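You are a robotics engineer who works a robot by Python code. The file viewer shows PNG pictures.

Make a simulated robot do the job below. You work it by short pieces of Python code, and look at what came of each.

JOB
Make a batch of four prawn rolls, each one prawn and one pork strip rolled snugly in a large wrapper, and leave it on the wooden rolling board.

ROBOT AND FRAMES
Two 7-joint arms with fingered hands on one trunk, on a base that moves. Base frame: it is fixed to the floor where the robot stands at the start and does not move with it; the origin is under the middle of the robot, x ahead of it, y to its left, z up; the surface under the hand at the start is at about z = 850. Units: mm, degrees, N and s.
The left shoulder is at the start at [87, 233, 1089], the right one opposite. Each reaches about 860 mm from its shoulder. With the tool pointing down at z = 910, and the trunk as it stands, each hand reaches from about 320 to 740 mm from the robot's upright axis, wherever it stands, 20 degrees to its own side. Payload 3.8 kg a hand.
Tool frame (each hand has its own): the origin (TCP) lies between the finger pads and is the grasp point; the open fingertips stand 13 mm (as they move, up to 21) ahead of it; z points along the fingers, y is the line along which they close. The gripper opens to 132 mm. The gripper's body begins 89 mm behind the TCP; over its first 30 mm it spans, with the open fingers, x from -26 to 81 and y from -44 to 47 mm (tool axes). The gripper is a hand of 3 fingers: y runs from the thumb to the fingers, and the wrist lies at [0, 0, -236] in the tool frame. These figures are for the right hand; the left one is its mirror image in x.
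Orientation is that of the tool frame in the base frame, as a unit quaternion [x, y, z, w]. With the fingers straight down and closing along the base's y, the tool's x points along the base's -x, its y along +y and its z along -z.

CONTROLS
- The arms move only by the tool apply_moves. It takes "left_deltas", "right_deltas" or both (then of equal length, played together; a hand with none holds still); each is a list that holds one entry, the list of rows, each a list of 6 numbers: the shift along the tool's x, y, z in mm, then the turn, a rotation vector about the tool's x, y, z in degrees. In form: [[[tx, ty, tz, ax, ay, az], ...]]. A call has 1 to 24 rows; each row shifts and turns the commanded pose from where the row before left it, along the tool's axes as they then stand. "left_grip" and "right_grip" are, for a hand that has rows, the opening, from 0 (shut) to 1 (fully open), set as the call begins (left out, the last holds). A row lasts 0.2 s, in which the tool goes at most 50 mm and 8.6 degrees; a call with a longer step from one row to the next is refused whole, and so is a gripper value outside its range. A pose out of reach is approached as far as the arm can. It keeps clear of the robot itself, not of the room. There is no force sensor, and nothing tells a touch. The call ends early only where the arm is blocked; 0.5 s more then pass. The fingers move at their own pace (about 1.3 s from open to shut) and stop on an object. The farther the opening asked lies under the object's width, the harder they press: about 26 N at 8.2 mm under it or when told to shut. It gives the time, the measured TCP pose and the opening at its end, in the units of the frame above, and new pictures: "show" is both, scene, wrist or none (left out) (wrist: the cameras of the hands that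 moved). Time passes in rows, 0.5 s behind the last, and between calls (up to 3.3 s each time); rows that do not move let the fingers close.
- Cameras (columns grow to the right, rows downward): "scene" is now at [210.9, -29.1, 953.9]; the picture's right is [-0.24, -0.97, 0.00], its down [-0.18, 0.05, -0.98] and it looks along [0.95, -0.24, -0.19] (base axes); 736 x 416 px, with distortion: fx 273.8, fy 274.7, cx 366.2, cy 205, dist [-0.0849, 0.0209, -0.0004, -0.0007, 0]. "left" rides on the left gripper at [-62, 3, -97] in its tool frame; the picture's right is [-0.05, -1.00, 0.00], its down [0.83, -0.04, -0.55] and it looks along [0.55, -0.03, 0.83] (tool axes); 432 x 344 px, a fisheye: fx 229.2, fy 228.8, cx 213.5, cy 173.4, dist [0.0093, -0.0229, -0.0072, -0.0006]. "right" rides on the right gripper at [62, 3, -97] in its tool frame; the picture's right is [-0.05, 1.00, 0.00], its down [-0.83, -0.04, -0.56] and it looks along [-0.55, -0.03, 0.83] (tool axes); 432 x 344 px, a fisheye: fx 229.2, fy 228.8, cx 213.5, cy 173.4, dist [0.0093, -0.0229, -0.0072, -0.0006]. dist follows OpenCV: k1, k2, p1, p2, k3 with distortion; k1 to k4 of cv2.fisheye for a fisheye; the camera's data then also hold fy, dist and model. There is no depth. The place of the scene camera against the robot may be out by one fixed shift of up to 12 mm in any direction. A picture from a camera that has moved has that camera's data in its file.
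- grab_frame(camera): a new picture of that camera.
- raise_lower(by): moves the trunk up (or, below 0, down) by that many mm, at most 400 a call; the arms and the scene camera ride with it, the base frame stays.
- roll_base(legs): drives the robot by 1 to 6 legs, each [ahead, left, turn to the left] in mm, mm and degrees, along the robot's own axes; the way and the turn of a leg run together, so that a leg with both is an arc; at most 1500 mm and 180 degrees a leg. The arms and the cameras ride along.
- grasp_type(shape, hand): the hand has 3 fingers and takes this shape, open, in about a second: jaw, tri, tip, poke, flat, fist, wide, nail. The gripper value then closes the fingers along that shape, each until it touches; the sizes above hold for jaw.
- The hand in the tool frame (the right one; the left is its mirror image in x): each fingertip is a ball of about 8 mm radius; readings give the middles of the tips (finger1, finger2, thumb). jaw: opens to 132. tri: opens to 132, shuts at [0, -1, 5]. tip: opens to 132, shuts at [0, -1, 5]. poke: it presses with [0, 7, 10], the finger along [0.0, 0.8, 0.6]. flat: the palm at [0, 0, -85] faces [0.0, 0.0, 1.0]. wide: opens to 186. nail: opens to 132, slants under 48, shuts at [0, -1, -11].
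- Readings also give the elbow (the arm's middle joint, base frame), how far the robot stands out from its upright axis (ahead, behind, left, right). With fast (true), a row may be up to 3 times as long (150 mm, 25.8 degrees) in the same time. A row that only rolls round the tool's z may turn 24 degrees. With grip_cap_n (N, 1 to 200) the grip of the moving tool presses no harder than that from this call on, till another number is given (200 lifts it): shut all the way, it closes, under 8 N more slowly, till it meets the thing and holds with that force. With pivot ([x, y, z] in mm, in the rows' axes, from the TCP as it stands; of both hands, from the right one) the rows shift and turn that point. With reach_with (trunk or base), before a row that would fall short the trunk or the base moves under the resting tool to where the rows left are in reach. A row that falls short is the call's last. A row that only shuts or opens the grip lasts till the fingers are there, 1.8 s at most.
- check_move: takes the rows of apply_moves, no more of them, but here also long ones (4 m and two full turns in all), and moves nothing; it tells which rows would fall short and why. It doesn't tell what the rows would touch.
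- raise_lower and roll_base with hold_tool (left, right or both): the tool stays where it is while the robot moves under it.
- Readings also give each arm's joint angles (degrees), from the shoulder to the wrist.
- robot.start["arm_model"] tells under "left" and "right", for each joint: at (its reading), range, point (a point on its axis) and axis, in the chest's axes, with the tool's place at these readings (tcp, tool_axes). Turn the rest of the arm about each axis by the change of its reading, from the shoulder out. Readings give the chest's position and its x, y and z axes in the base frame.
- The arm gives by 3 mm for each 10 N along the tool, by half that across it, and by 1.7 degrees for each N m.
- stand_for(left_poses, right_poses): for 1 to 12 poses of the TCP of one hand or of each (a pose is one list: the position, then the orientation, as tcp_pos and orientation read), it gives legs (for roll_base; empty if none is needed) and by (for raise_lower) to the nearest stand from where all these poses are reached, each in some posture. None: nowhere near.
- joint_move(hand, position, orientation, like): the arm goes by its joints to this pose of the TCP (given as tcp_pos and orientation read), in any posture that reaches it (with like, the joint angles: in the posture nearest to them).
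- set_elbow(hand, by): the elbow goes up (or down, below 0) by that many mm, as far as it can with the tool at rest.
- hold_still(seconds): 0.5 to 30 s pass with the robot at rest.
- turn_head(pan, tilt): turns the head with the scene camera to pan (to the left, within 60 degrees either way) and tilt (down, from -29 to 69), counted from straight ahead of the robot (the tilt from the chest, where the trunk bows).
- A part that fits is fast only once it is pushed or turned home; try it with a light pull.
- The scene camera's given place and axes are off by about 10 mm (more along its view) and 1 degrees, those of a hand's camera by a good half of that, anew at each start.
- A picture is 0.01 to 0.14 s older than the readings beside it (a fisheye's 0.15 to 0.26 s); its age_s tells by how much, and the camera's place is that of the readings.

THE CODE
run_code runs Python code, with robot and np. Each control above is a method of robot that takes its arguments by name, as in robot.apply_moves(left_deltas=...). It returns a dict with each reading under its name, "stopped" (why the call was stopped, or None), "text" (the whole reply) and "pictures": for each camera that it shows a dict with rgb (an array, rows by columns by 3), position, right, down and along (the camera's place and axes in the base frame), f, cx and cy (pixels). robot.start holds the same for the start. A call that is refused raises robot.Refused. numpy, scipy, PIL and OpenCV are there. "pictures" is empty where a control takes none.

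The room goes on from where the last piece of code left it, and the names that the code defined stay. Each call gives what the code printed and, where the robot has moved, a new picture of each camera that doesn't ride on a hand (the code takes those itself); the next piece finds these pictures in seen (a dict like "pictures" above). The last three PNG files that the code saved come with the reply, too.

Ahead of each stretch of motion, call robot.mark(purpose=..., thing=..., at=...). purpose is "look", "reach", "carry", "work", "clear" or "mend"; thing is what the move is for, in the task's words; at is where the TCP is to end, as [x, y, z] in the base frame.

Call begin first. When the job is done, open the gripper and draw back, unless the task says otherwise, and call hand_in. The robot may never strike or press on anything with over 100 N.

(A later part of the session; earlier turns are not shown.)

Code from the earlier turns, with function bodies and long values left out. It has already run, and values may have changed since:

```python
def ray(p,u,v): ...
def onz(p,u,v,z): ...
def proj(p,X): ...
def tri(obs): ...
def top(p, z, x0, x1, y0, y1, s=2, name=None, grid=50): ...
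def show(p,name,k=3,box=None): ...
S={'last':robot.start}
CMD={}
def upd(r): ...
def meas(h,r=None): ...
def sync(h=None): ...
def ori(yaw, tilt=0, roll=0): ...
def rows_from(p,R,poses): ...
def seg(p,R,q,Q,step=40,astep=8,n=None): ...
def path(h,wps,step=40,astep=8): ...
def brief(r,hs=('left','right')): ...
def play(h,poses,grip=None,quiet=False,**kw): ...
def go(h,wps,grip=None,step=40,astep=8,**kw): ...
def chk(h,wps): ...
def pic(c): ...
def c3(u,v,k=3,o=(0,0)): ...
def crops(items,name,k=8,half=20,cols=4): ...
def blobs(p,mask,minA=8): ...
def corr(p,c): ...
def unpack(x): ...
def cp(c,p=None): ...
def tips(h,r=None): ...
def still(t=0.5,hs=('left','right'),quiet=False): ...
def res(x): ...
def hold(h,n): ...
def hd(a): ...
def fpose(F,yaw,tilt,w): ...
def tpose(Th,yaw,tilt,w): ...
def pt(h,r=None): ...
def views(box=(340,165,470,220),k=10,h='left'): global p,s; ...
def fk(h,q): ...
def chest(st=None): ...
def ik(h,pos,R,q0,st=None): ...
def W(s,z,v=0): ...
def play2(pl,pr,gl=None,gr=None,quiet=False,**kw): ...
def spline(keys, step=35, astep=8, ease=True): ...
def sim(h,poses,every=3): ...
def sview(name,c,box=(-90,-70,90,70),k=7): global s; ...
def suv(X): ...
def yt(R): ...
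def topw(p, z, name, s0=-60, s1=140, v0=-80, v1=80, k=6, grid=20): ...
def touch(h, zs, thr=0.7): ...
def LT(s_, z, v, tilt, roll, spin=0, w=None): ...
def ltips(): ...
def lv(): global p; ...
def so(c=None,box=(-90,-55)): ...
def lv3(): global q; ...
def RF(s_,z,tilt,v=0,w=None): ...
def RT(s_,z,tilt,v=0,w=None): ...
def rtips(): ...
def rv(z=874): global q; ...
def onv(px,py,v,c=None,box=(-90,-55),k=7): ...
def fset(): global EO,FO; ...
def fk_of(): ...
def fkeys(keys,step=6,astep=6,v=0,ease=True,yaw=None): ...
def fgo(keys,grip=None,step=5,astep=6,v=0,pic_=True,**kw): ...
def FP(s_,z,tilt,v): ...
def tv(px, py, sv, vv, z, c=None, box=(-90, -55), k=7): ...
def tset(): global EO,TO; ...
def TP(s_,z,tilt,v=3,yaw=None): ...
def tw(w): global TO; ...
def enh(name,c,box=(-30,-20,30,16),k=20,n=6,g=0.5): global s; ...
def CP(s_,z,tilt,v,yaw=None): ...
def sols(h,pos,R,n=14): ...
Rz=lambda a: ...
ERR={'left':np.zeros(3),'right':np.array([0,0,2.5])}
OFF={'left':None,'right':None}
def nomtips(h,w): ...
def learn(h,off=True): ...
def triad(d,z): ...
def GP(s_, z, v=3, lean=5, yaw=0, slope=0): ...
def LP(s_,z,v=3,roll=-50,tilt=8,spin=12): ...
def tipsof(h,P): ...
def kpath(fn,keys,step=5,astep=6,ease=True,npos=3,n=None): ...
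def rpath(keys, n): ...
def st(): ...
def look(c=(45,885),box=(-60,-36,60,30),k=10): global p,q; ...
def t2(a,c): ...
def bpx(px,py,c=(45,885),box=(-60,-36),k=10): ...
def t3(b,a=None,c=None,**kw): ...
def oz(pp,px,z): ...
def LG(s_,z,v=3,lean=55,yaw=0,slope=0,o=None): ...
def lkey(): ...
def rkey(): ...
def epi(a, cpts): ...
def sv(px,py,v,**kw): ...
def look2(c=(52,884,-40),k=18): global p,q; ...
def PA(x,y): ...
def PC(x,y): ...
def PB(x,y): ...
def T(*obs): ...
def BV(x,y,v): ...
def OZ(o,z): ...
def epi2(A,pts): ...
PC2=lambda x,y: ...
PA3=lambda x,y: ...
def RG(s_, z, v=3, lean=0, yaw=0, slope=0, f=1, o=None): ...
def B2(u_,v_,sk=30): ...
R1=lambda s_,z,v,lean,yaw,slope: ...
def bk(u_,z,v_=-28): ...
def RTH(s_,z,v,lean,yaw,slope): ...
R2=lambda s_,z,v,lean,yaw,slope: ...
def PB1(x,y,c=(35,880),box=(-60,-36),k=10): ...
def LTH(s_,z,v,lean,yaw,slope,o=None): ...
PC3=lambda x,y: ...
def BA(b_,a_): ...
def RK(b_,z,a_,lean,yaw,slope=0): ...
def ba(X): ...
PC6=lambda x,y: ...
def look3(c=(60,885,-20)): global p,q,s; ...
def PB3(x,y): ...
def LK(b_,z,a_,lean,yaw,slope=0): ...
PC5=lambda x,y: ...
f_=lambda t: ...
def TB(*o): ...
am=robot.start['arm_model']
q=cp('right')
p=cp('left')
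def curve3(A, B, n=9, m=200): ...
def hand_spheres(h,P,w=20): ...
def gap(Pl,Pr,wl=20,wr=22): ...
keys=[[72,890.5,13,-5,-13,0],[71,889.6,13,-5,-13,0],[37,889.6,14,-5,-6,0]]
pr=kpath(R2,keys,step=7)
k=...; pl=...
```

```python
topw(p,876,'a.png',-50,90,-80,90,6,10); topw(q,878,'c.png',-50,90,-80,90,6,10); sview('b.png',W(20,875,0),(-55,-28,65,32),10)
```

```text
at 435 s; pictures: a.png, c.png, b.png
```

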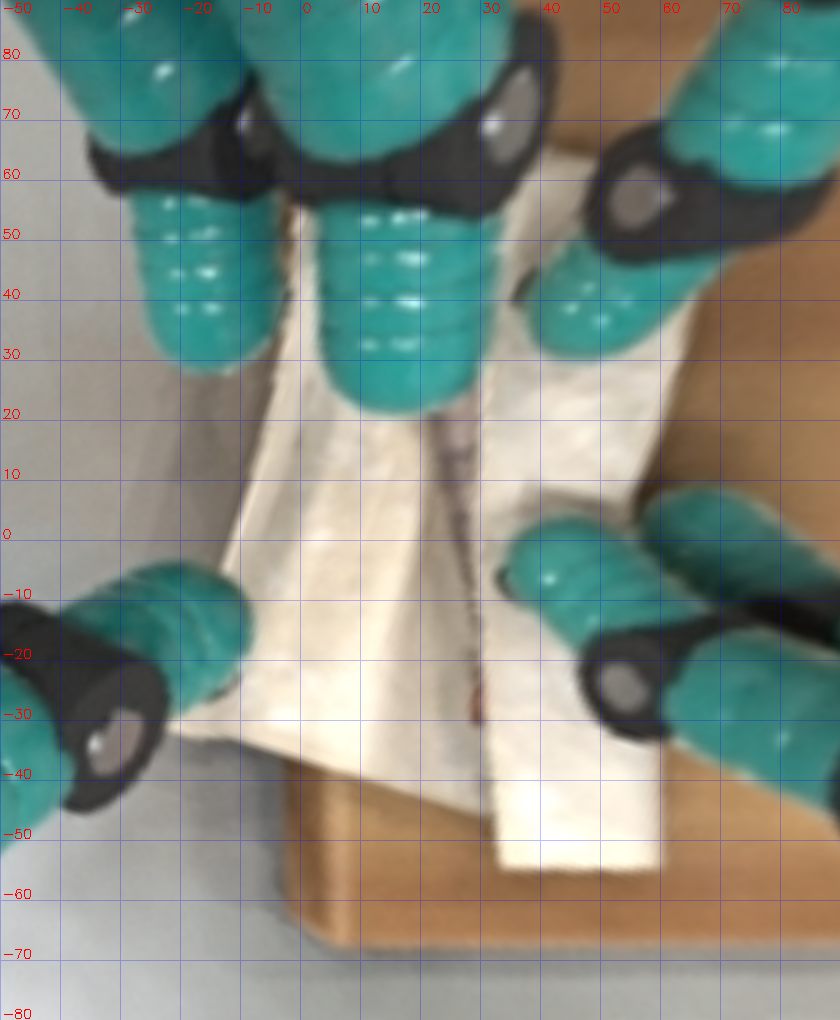

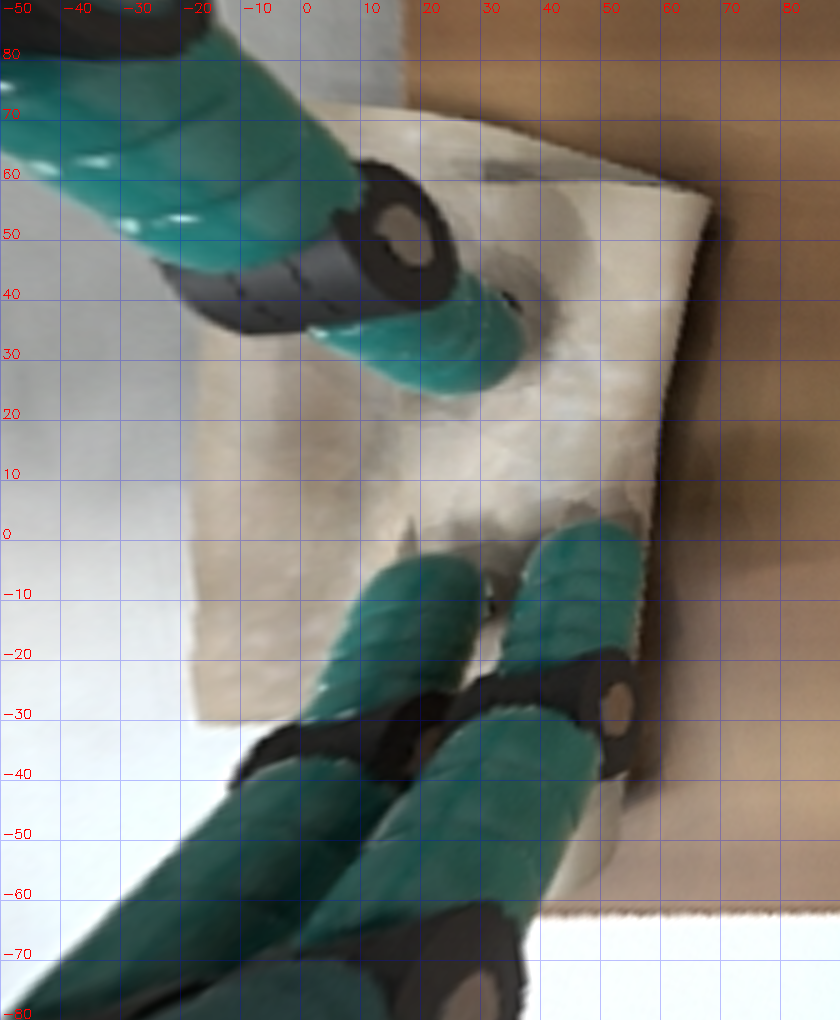

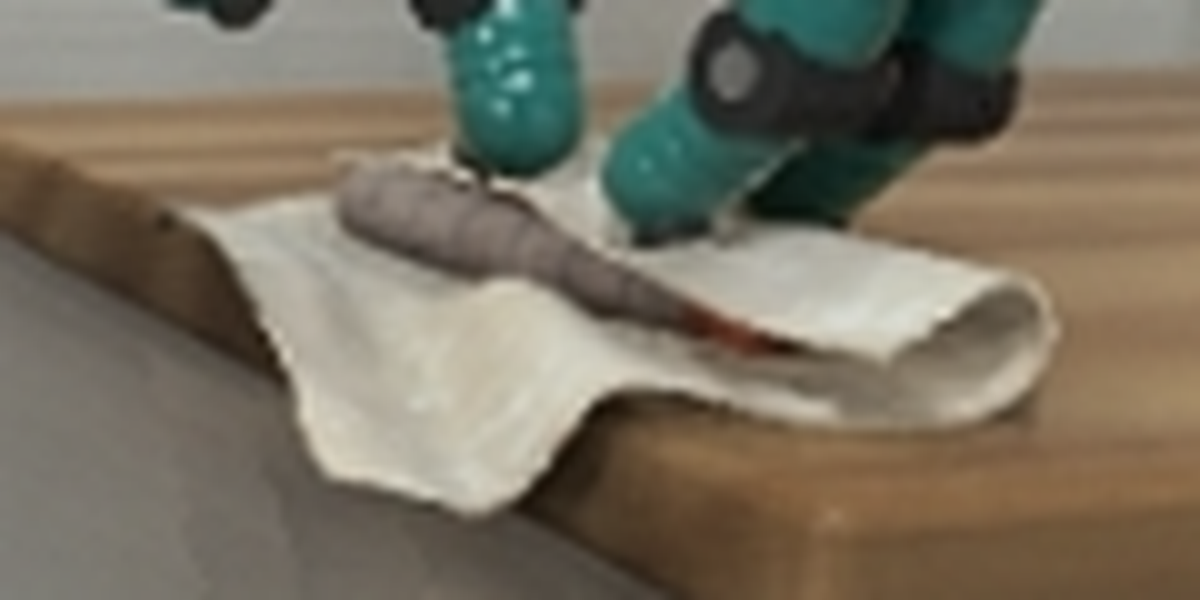

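```python
def OFFL(w): return np.array([[-12.3,8.3+w/2,5],[11.8,8.3+w/2,5],[-0.5,-9.1-w/2,3.9]])
def LPw(s_,z,v,roll=-55,tilt=8,spin=12,w=80):
    R=LT(0,0,0,tilt,roll,spin,80)[1]
    return (W(s_,z,v)+ERR['left']-R.apply(OFFL(w)[2]),R)
learn('left')
for roll in (-50,-58,-65):
    P=LPw(10,879,12,roll)
    print(roll,[suv(P[0]-ERR['left']+P[1].apply(o)).round(1).tolist() for o in OFFL(80)],gap(P,CMD['right'],80,21),gap(P,R2(15,892,11,-8,-6,-20),80,21), min(c[2]-r for c,r in hand_spheres('left',P,80)))
print(rkey(), ERR)
r=chk('left',[LPw(-25,900,12,-58),LPw(10,879,12,-58)])
```

```text
-50 [[21.4, 104.1, 911.0], [5.7, 109.0, 893.3], [10.0, 12.0, 879.0]] (np.float64(9.9), 21, 18) (np.float64(-3.5), 21, 18) 870.5908608146347
-58 [[16.8, 104.1, 912.2], [3.7, 109.0, 892.6], [10.0, 12.0, 879.0]] (np.float64(14.3), 12, 6) (np.float64(-2.7), 12, 12) 870.6722373779178
-65 [[12.7, 104.1, 912.8], [2.1, 109.0, 891.7], [10.0, 12.0, 879.0]] (np.float64(14.2), 12, 6) (np.float64(-2.8), 12, 12) 870.7588246849041
[np.float64(37.00000000000003), np.float64(889.6), np.float64(13.999999999999996), np.float64(-5.0), np.float64(-6.000000000000004), np.float64(0.0)] {'left': array([ 3.6, -1.8,  1.6]), 'right': array([ 0.8,  0.9, -0.2])}
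every row is in reach
left fingertips at the last pose, as now bent (base frame): [[629.0, -306.0, 905.0], [636.0, -294.0, 886.0], [597.0, -294.0, 887.0]]
at 435 s; pictures: scene
```

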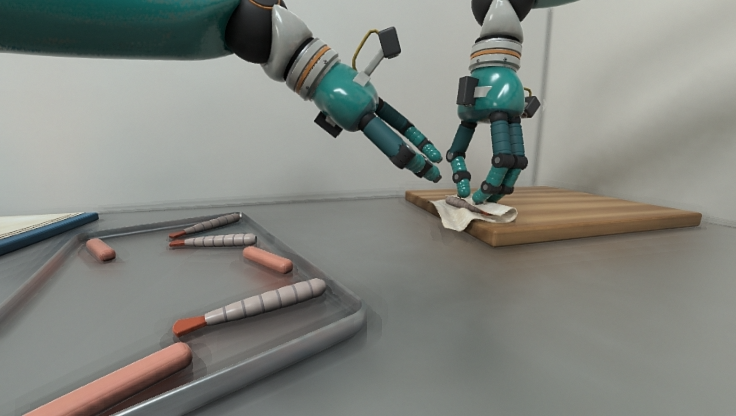

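```python
pl=path('left',[LPw(-12,905,10,-58),LPw(5,890,12,-58)],12,6)
robot.mark(purpose='mend',thing='wrapper of roll 1',at=LPw(9.5,878.5,12,-58)[0].round().tolist())
r=play('left',pl,grip=80/132); st(); learn('left'); print(OFF['left'])
pl=path('left',[LP(9,883,12,-58),LP(9.5,878.6,12,-58)],4,6)
r=play('left',pl); st(); look3((25,885,0)); show(q,'c.png',5,(90,120,330,290))
```

```text
t=436.7 stopped=None
 left: [ 615.6 -288.6  905.3] cmd-meas [2.6 0.1 0.2] dR 0.3 w=79.7 J=[105.3, 22.6, -67.3, 68.2, 105.6, -38.1, 40.2] elb=[493.9, 182.3, 1025.2]
L [[13.9, 105.0, 924.4], [0.4, 110.4, 904.7], [5.8, 13.9, 891.0]] w 79.7 d [2.6 0.1 0.2] elb [493.9, 182.3, 1025.2]
R [[54.4, 1.2, 889.2], [30.7, -3.5, 891.5], [36.2, 31.3, 893.7]] w 19.6 d [ 1.4 -1.9 -2.4] elb [308.9, -494.2, 1191.9]
[[-12.1  48.    5.2]
 [ 12.4  48.3   4.9]
 [  0.4 -48.6   3.6]]
t=438.1 stopped=None
 left: [ 613.  -291.2  893.6] cmd-meas [ 2.8 -0.4 -0.5] dR 0.4 w=79.1 J=[104.1, 21.9, -67.4, 68.2, 105.1, -37.2, 40.0] elb=[490.1, 180.8, 1018.0]
L [[16.5, 103.0, 912.5], [3.0, 108.2, 892.7], [10.0, 12.0, 879.9]] w 79.1 d [ 2.8 -0.4 -0.5] elb [490.1, 180.8, 1018.0]
R [[54.3, 1.0, 889.2], [30.5, -3.8, 891.5], [36.1, 31.0, 893.7]] w 19.6 d [ 1.6 -2.1 -2.4] elb [308.9, -494.2, 1191.9]
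at 438 s; pictures: scene, b.png, a.png, c.png
```

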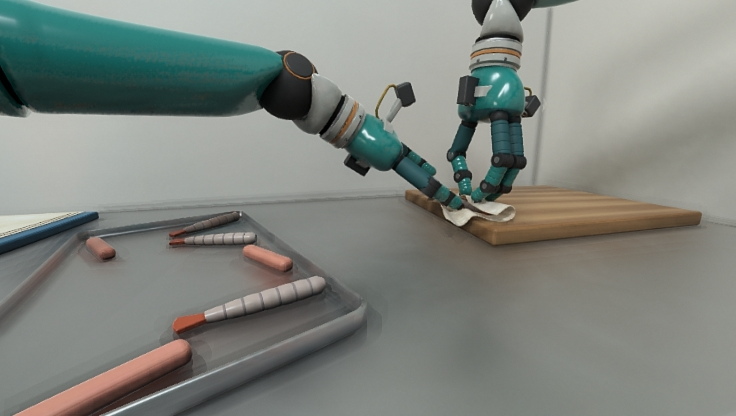

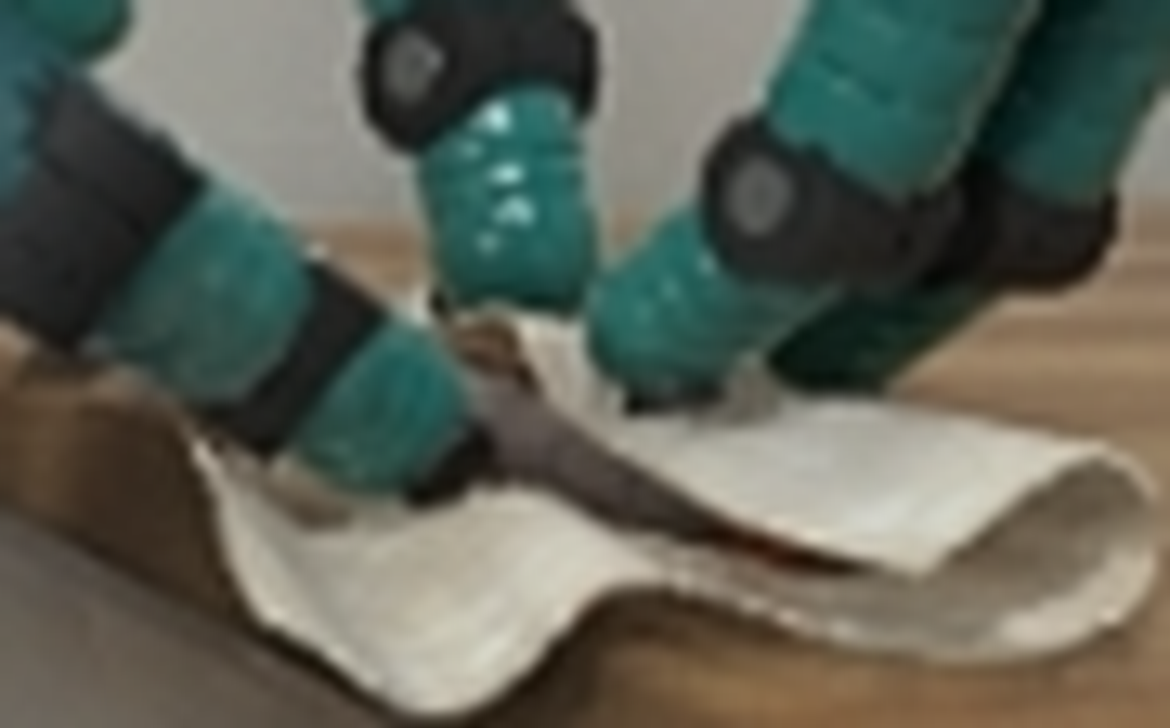

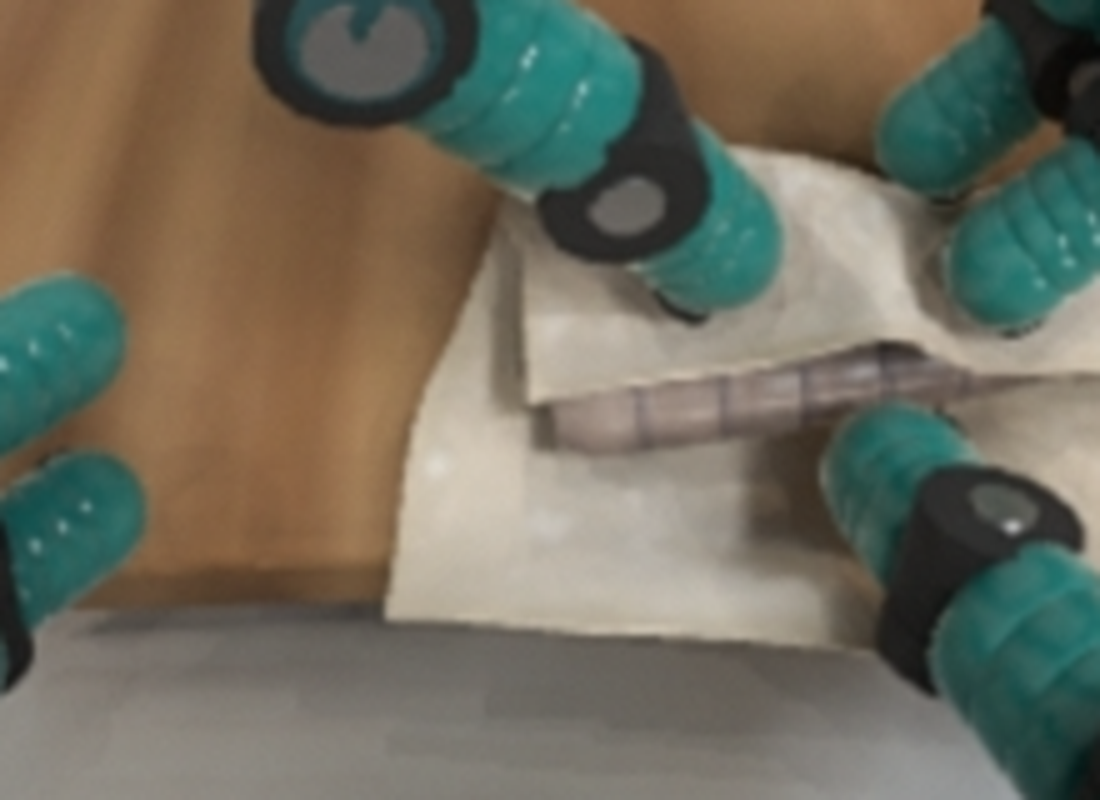

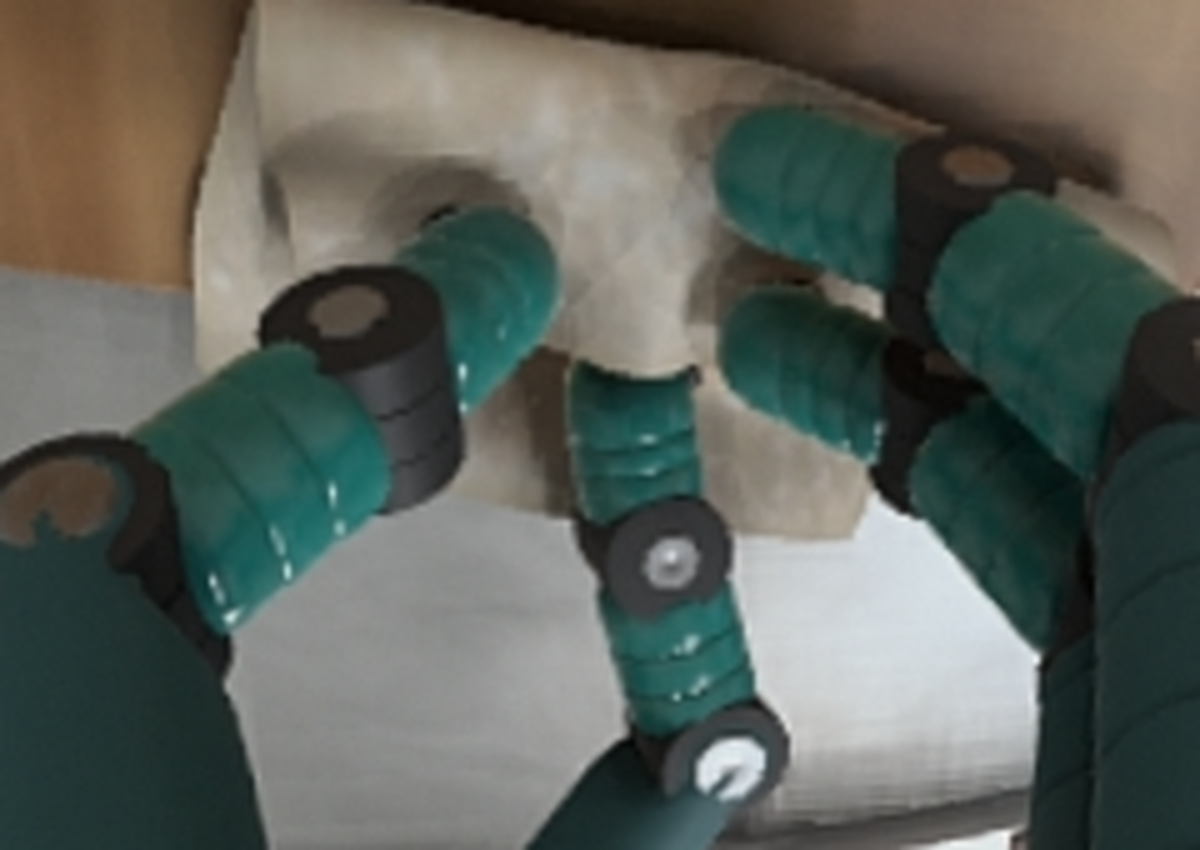

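```python
pr=kpath(R2,[[37,889.6,14,-5,-6,0],[38,891,14,-5,-7,0],[50,891,13,-5,-20,0]],step=4,astep=4)
pl=[LP(9.5,877.9,12,-58)]
robot.mark(purpose='mend',thing='wrapper of roll 1',at=pr[-1][0].round().tolist())
r=play2(pl,pr); st(); look3((35,885,0)); show(q,'c.png',5,(90,120,330,290)); show(p,'a.png',4,(130,50,400,250))
```

```text
t=439.4 stopped=None
 left: [ 613.5 -291.4  893.9] cmd-meas [ 2.3 -0.2 -1.5] dR 0.6 w=80.0 J=[104.2, 21.9, -67.2, 68.0, 105.3, -37.4, 39.9] elb=[490.7, 180.1, 1015.8]
 right: [ 559.2 -329.6  897.3] cmd-meas [ 1.1 -2.8 -2.7] dR 0.4 w=19.5 J=[133.0, 86.7, -108.1, 105.3, 109.5, -71.9, -131.5] elb=[298.0, -498.0, 1191.0]
L [[16.6, 103.6, 912.8], [3.3, 108.8, 892.9], [9.9, 11.6, 879.2]] w 80.0 d [ 2.3 -0.2 -1.5] elb [490.7, 180.1, 1015.8]
R [[63.2, -4.1, 890.9], [39.3, -4.2, 893.0], [53.7, 30.3, 893.9]] w 19.5 d [ 1.1 -2.8 -2.7] elb [298.0, -498.0, 1191.0]
at 439 s; pictures: scene, b.png, c.png, a.png
```

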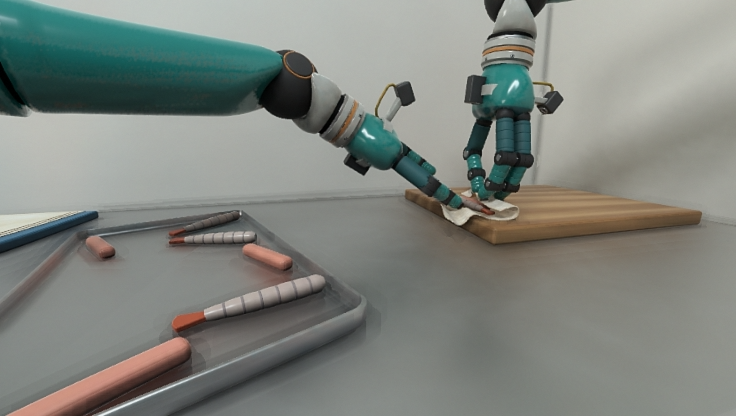

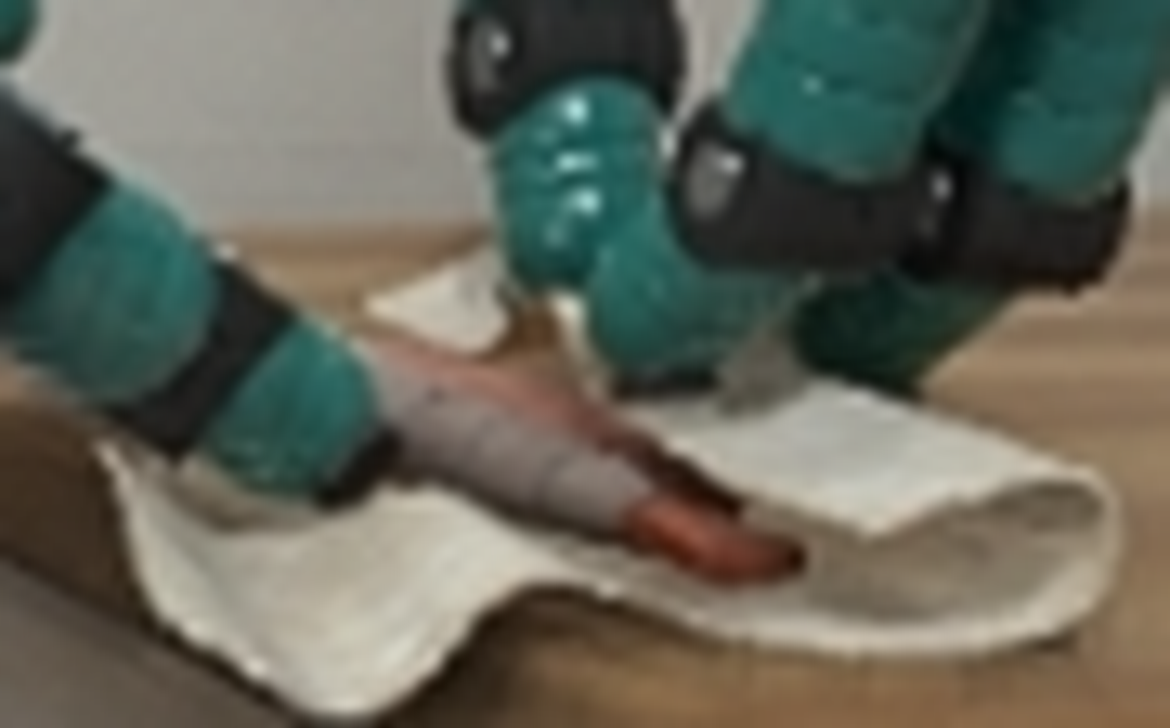

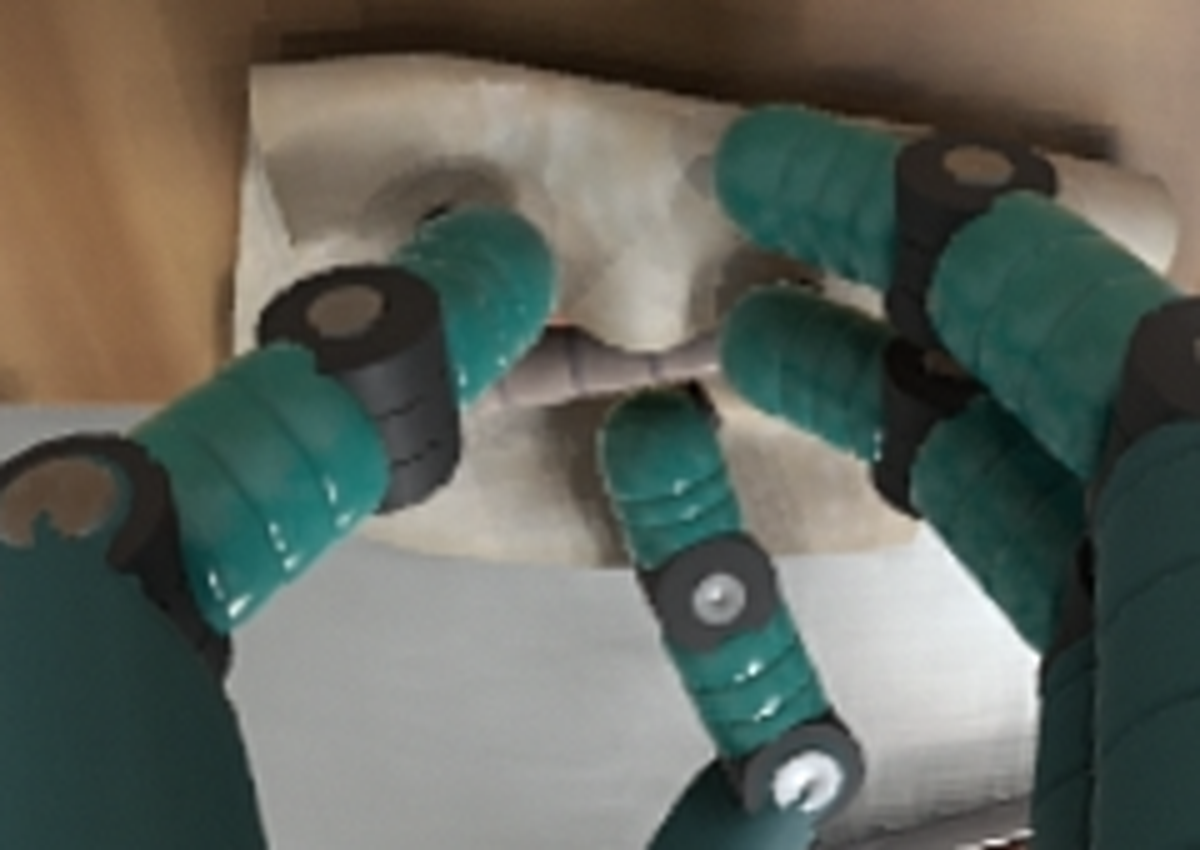

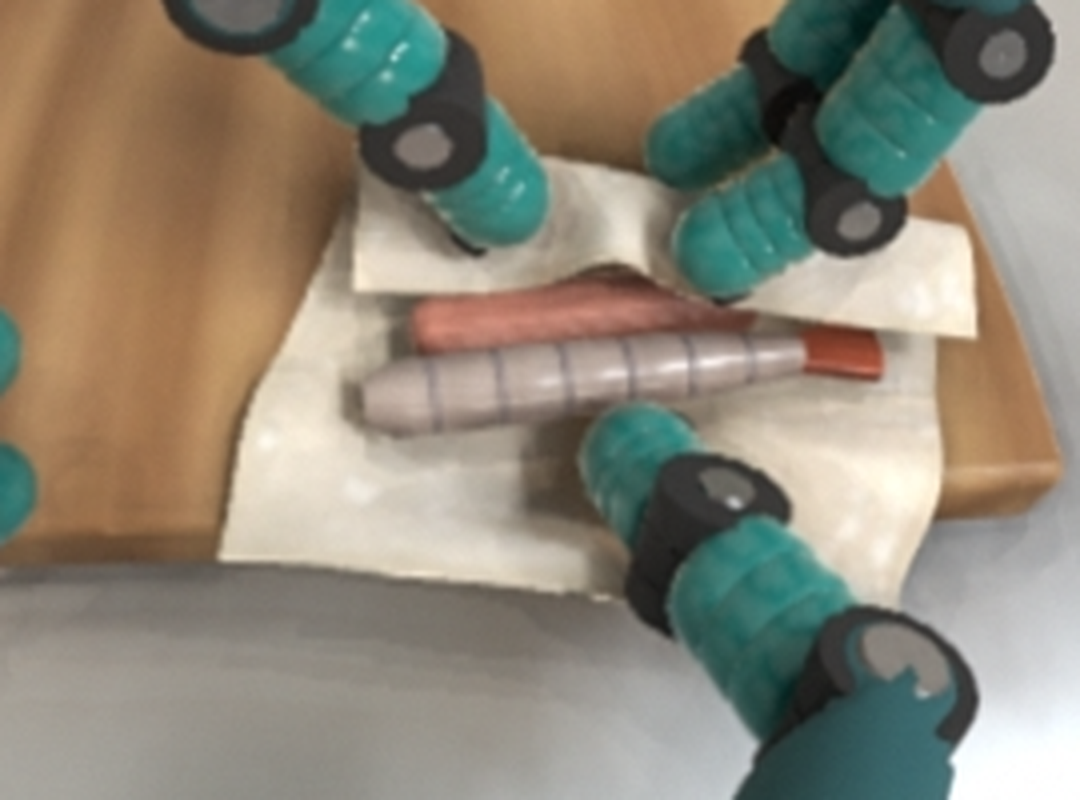

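```python
topw(p,875,'a.png',-40,100,-70,90,6,10); topw(q,876,'c.png',-40,100,-70,90,6,10)
PA4=lambda x,y:(p,130+(x+.5)/4-.5,50+(y+.5)/4-.5)
print('prawn head',OZ(PA4(365,402),876),'mid',OZ(PA4(600,378),876),'fan end',OZ(PA4(882,356),874))
print('pork ends',OZ(PA4(415,326),876),OZ(PA4(755,312),876))
print('flap corners',OZ(PA4(355,290),880),OZ(PA4(976,336),878),T(PA4(976,336),PB3(868,532)))
print('tail far corner',OZ(PA4(220,560),869))
```

```text
prawn head [ 24.3  56.  876. ] mid [ 26.3  18.5 876. ] fan end [ 29.9 -32.1 874. ]
pork ends [ 38.4  47.8 876. ] [ 37.9  -9.7 876. ]
flap corners [ 43.9  57.3 880. ] [ 31.2 -50.5 878. ] (array([ 29.4, -48.6, 880.6]), np.float64(0.0))
tail far corner [  1.   80.2 869. ]
at 439 s; pictures: a.png, c.png
```

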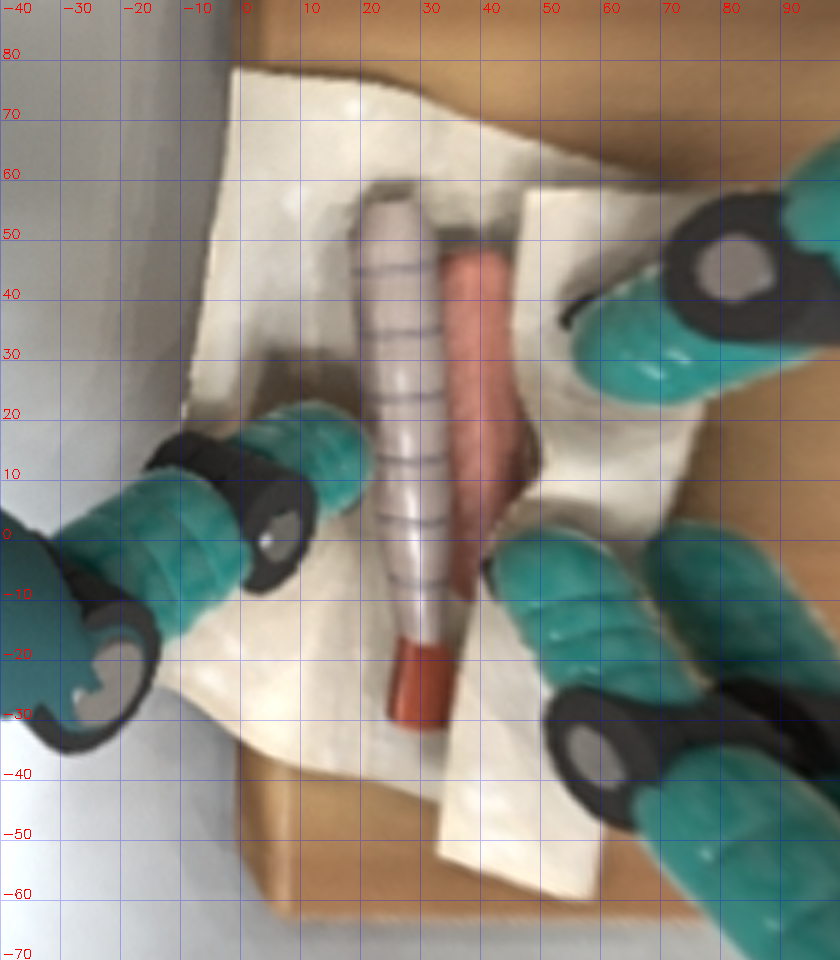

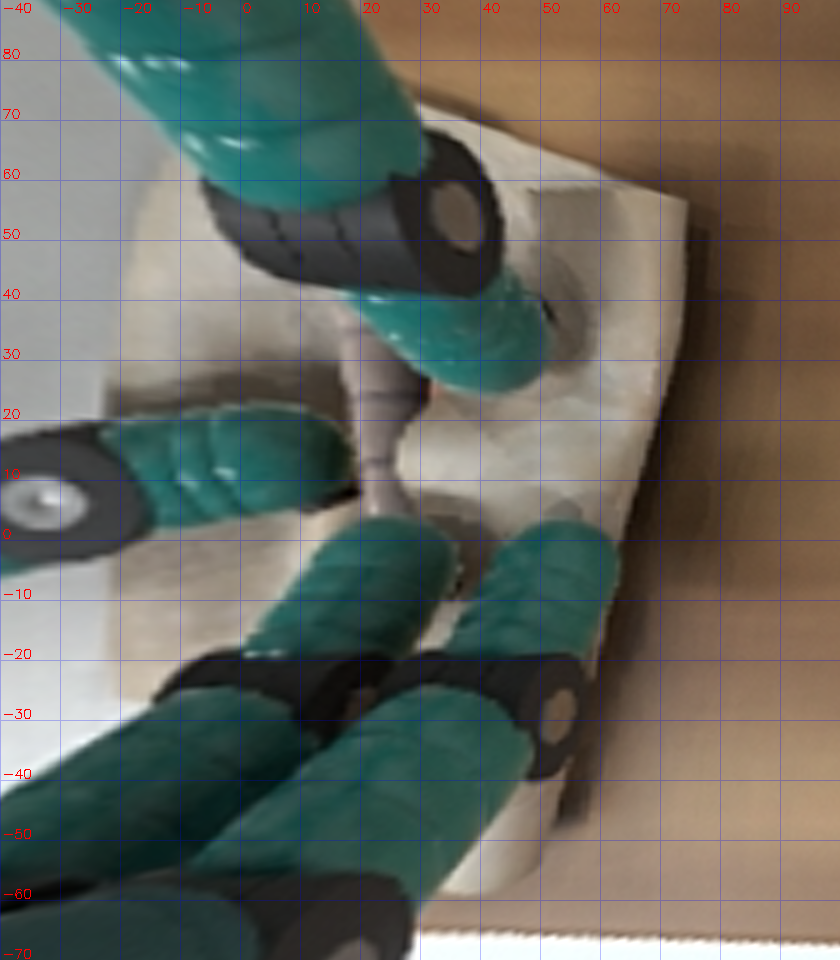

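```python
def gapE(Pl,Pr,wl,wr): return gap((Pl[0]-ERR['left'],Pl[1]),(Pr[0]-ERR['right'],Pr[1]),wl,wr)
pr=kpath(R2,[[50,891,13,-5,-20,0],[49.5,897,13,-5,-19,-2],[40,903,14,-4,-14,-8],[24,902,15,-4,-6,-15]],step=7,astep=5)
print([gapE(CMD['left'],P,80,21) for P in pr])
robot.mark(purpose='mend',thing='prawn of roll 1',at=pr[-1][0].round().tolist())
r=play('right',pr); st(); look3((35,885,0)); show(q,'c.png',5,(90,120,330,290)); show(p,'a.png',4,(130,50,400,250))
```

```text
[(np.float64(22.3), 12, 6), (np.float64(24.2), 12, 6), (np.float64(23.1), 12, 6), (np.float64(20.7), 13, 6), (np.float64(17.2), 13, 6), (np.float64(14.8), 12, 12)]
t=441.0 stopped=None
 right: [ 567.1 -304.5  906.3] cmd-meas [ 1.9 -3.  -1.2] dR 0.3 w=23.2 J=[128.5, 74.3, -105.5, 86.1, 124.4, -85.6, -153.3] elb=[357.3, -460.1, 1187.3]
L [[16.2, 103.7, 913.3], [2.8, 108.9, 893.4], [9.8, 12.1, 879.6]] w 80.7 d [ 2.1 -0.7 -2. ] elb [488.7, 184.9, 1018.3]
R [[41.9, -2.6, 903.7], [18.4, -6.4, 907.8], [23.1, 33.7, 898.6]] w 23.2 d [ 1.9 -3.  -1.2] elb [357.3, -460.1, 1187.3]
at 441 s; pictures: scene, b.png, c.png, a.png
```

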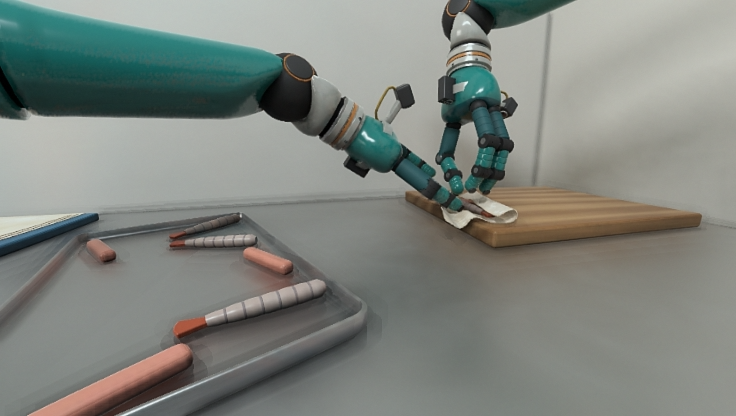

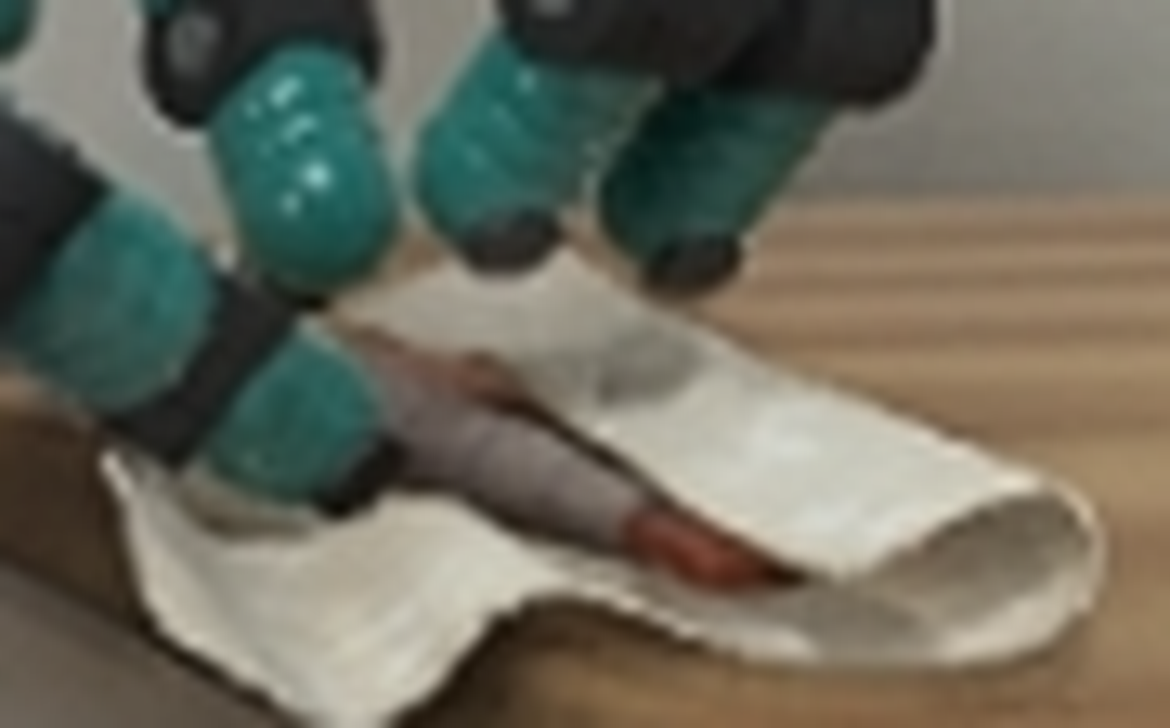

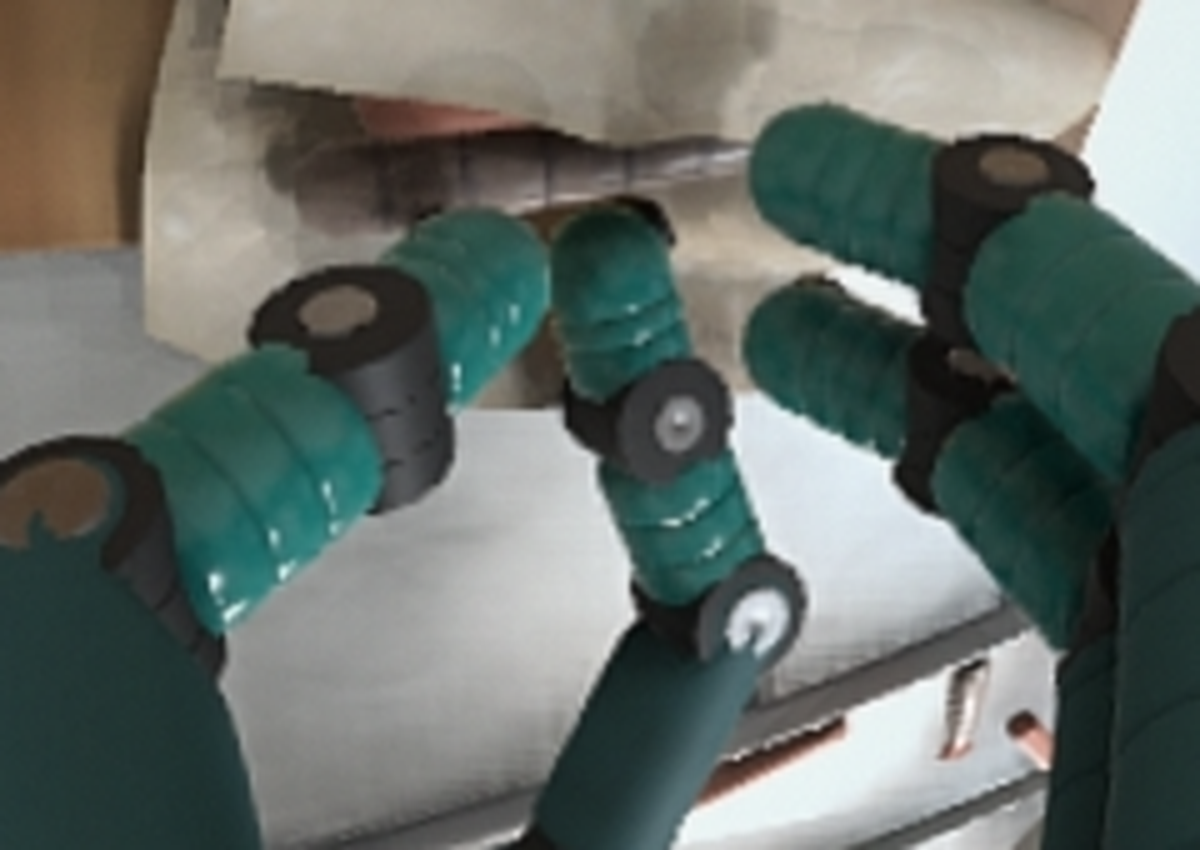

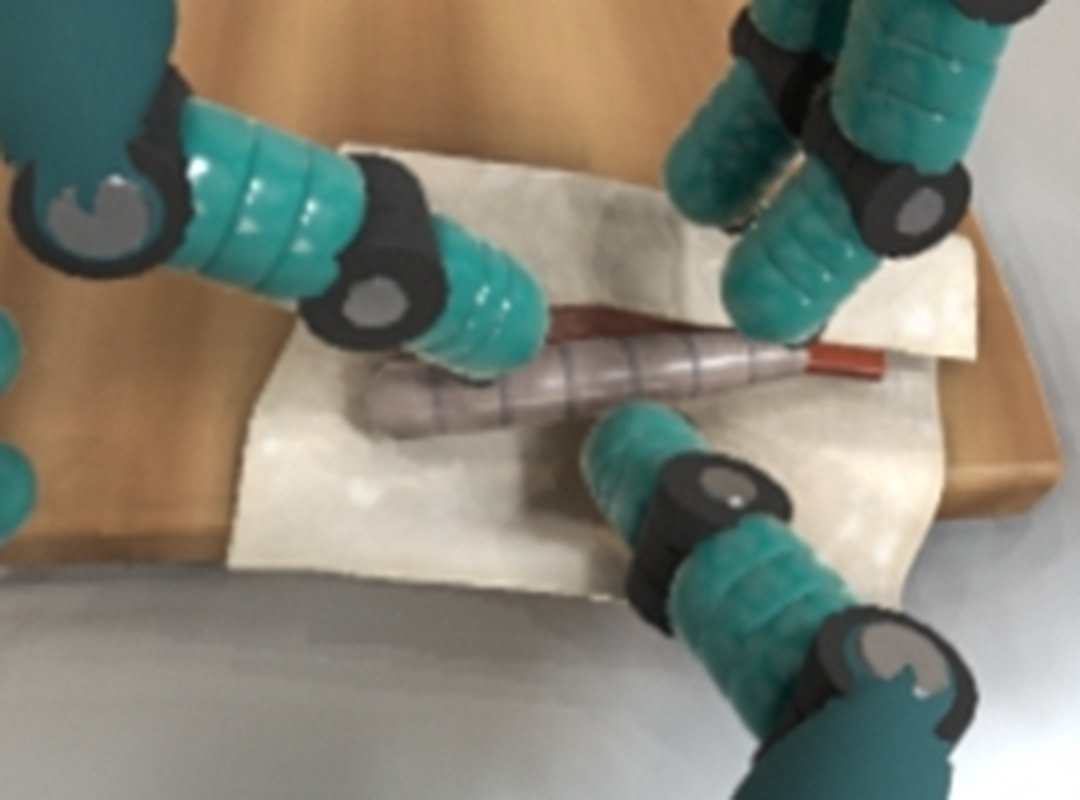

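```python
learn('right'); print(OFF['right'],ERR['right'])
def RT(s_,z,v,lean,yaw,slope):
    P_=R2(0,0,0,lean,yaw,slope); return (W(s_,z,v)+ERR['right']-P_[1].apply(OFF['right'][2]),P_[1])
k=rkey(); t0=suv(tips('right')[2])
keys=[[t0[0],t0[2],t0[1],k[3],k[4],k[5]],[14,895,33,-3,-4,-18],[11.5,887,32.5,-3,-3,-20],[13,883.3,32,-3,-3,-20],[33,883.3,28,-3,-8,-20]]
pr=kpath(RT,keys,step=4,astep=5)
for P in pr: print(tipsof('right',P),gapE(CMD['left'],P,80,23))
r=play('right',pr); st(); look3((35,885,0)); show(q,'c.png',5,(90,120,330,290)); show(p,'a.png',4,(130,50,400,250))
```

```text
[[ 12.5  19.2   5.5]
 [-11.6  19.3   5. ]
 [  0.6 -20.2   3. ]] [ 1.9 -3.  -1.2]
[[40.3, -2.4, 904.3], [16.9, -6.4, 908.3], [21.2, 33.6, 898.4]] (np.float64(11.4), 21, 18)
[[37.3, -2.1, 904.6], [13.9, -6.3, 908.7], [17.4, 33.3, 897.3]] (np.float64(7.4), 21, 18)
[[34.7, -1.7, 903.7], [11.4, -6.3, 907.9], [14.2, 33.0, 895.2]] (np.float64(4.1), 21, 18)
[[33.3, -1.5, 901.0], [10.1, -6.2, 905.4], [12.4, 32.8, 891.7]] (np.float64(2.3), 21, 18)
[[32.7, -1.5, 897.6], [9.5, -6.3, 902.0], [11.5, 32.6, 887.9]] (np.float64(1.3), 21, 18)
[[33.4, -1.8, 893.8], [10.2, -6.6, 898.3], [12.2, 32.2, 884.1]] (np.float64(1.4), 21, 18)
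[[36.7, -2.8, 893.0], [13.4, -7.5, 897.5], [15.7, 31.3, 883.3]] (np.float64(1.8), 12, 12)
[[40.0, -4.0, 893.0], [16.7, -8.3, 897.5], [19.5, 30.5, 883.3]] (np.float64(2.2), 12, 12)
[[43.2, -5.1, 893.0], [19.9, -9.0, 897.5], [23.3, 29.7, 883.3]] (np.float64(3.3), 12, 12)
[[46.4, -6.2, 893.0], [23.0, -9.6, 897.5], [27.2, 29.0, 883.3]] (np.float64(5.1), 12, 12)
[[49.5, -7.2, 893.0], [26.0, -10.2, 897.5], [31.1, 28.3, 883.3]] (np.float64(7.4), 12, 12)
[[51.1, -7.7, 893.0], [27.6, -10.5, 897.5], [33.0, 28.0, 883.3]] (np.float64(8.7), 12, 12)
t=443.9 stopped=None
 right: [ 562.2 -314.2  894.1] cmd-meas [ 0.6 -1.9 -2. ] dR 0.5 w=22.3 J=[124.4, 71.5, -104.4, 79.3, 127.7, -91.0, -156.4] elb=[366.6, -453.4, 1170.3]
L [[16.8, 103.7, 912.8], [3.5, 108.9, 892.9], [10.1, 11.5, 879.9]] w 80.1 d [ 2.2  0.1 -1.5] elb [487.9, 180.4, 1018.2]
R [[52.1, -6.2, 893.6], [28.6, -9.2, 898.1], [33.7, 29.5, 884.2]] w 22.3 d [ 0.6 -1.9 -2. ] elb [366.6, -453.4, 1170.3]
at 444 s; pictures: scene, b.png, c.png, a.png
```

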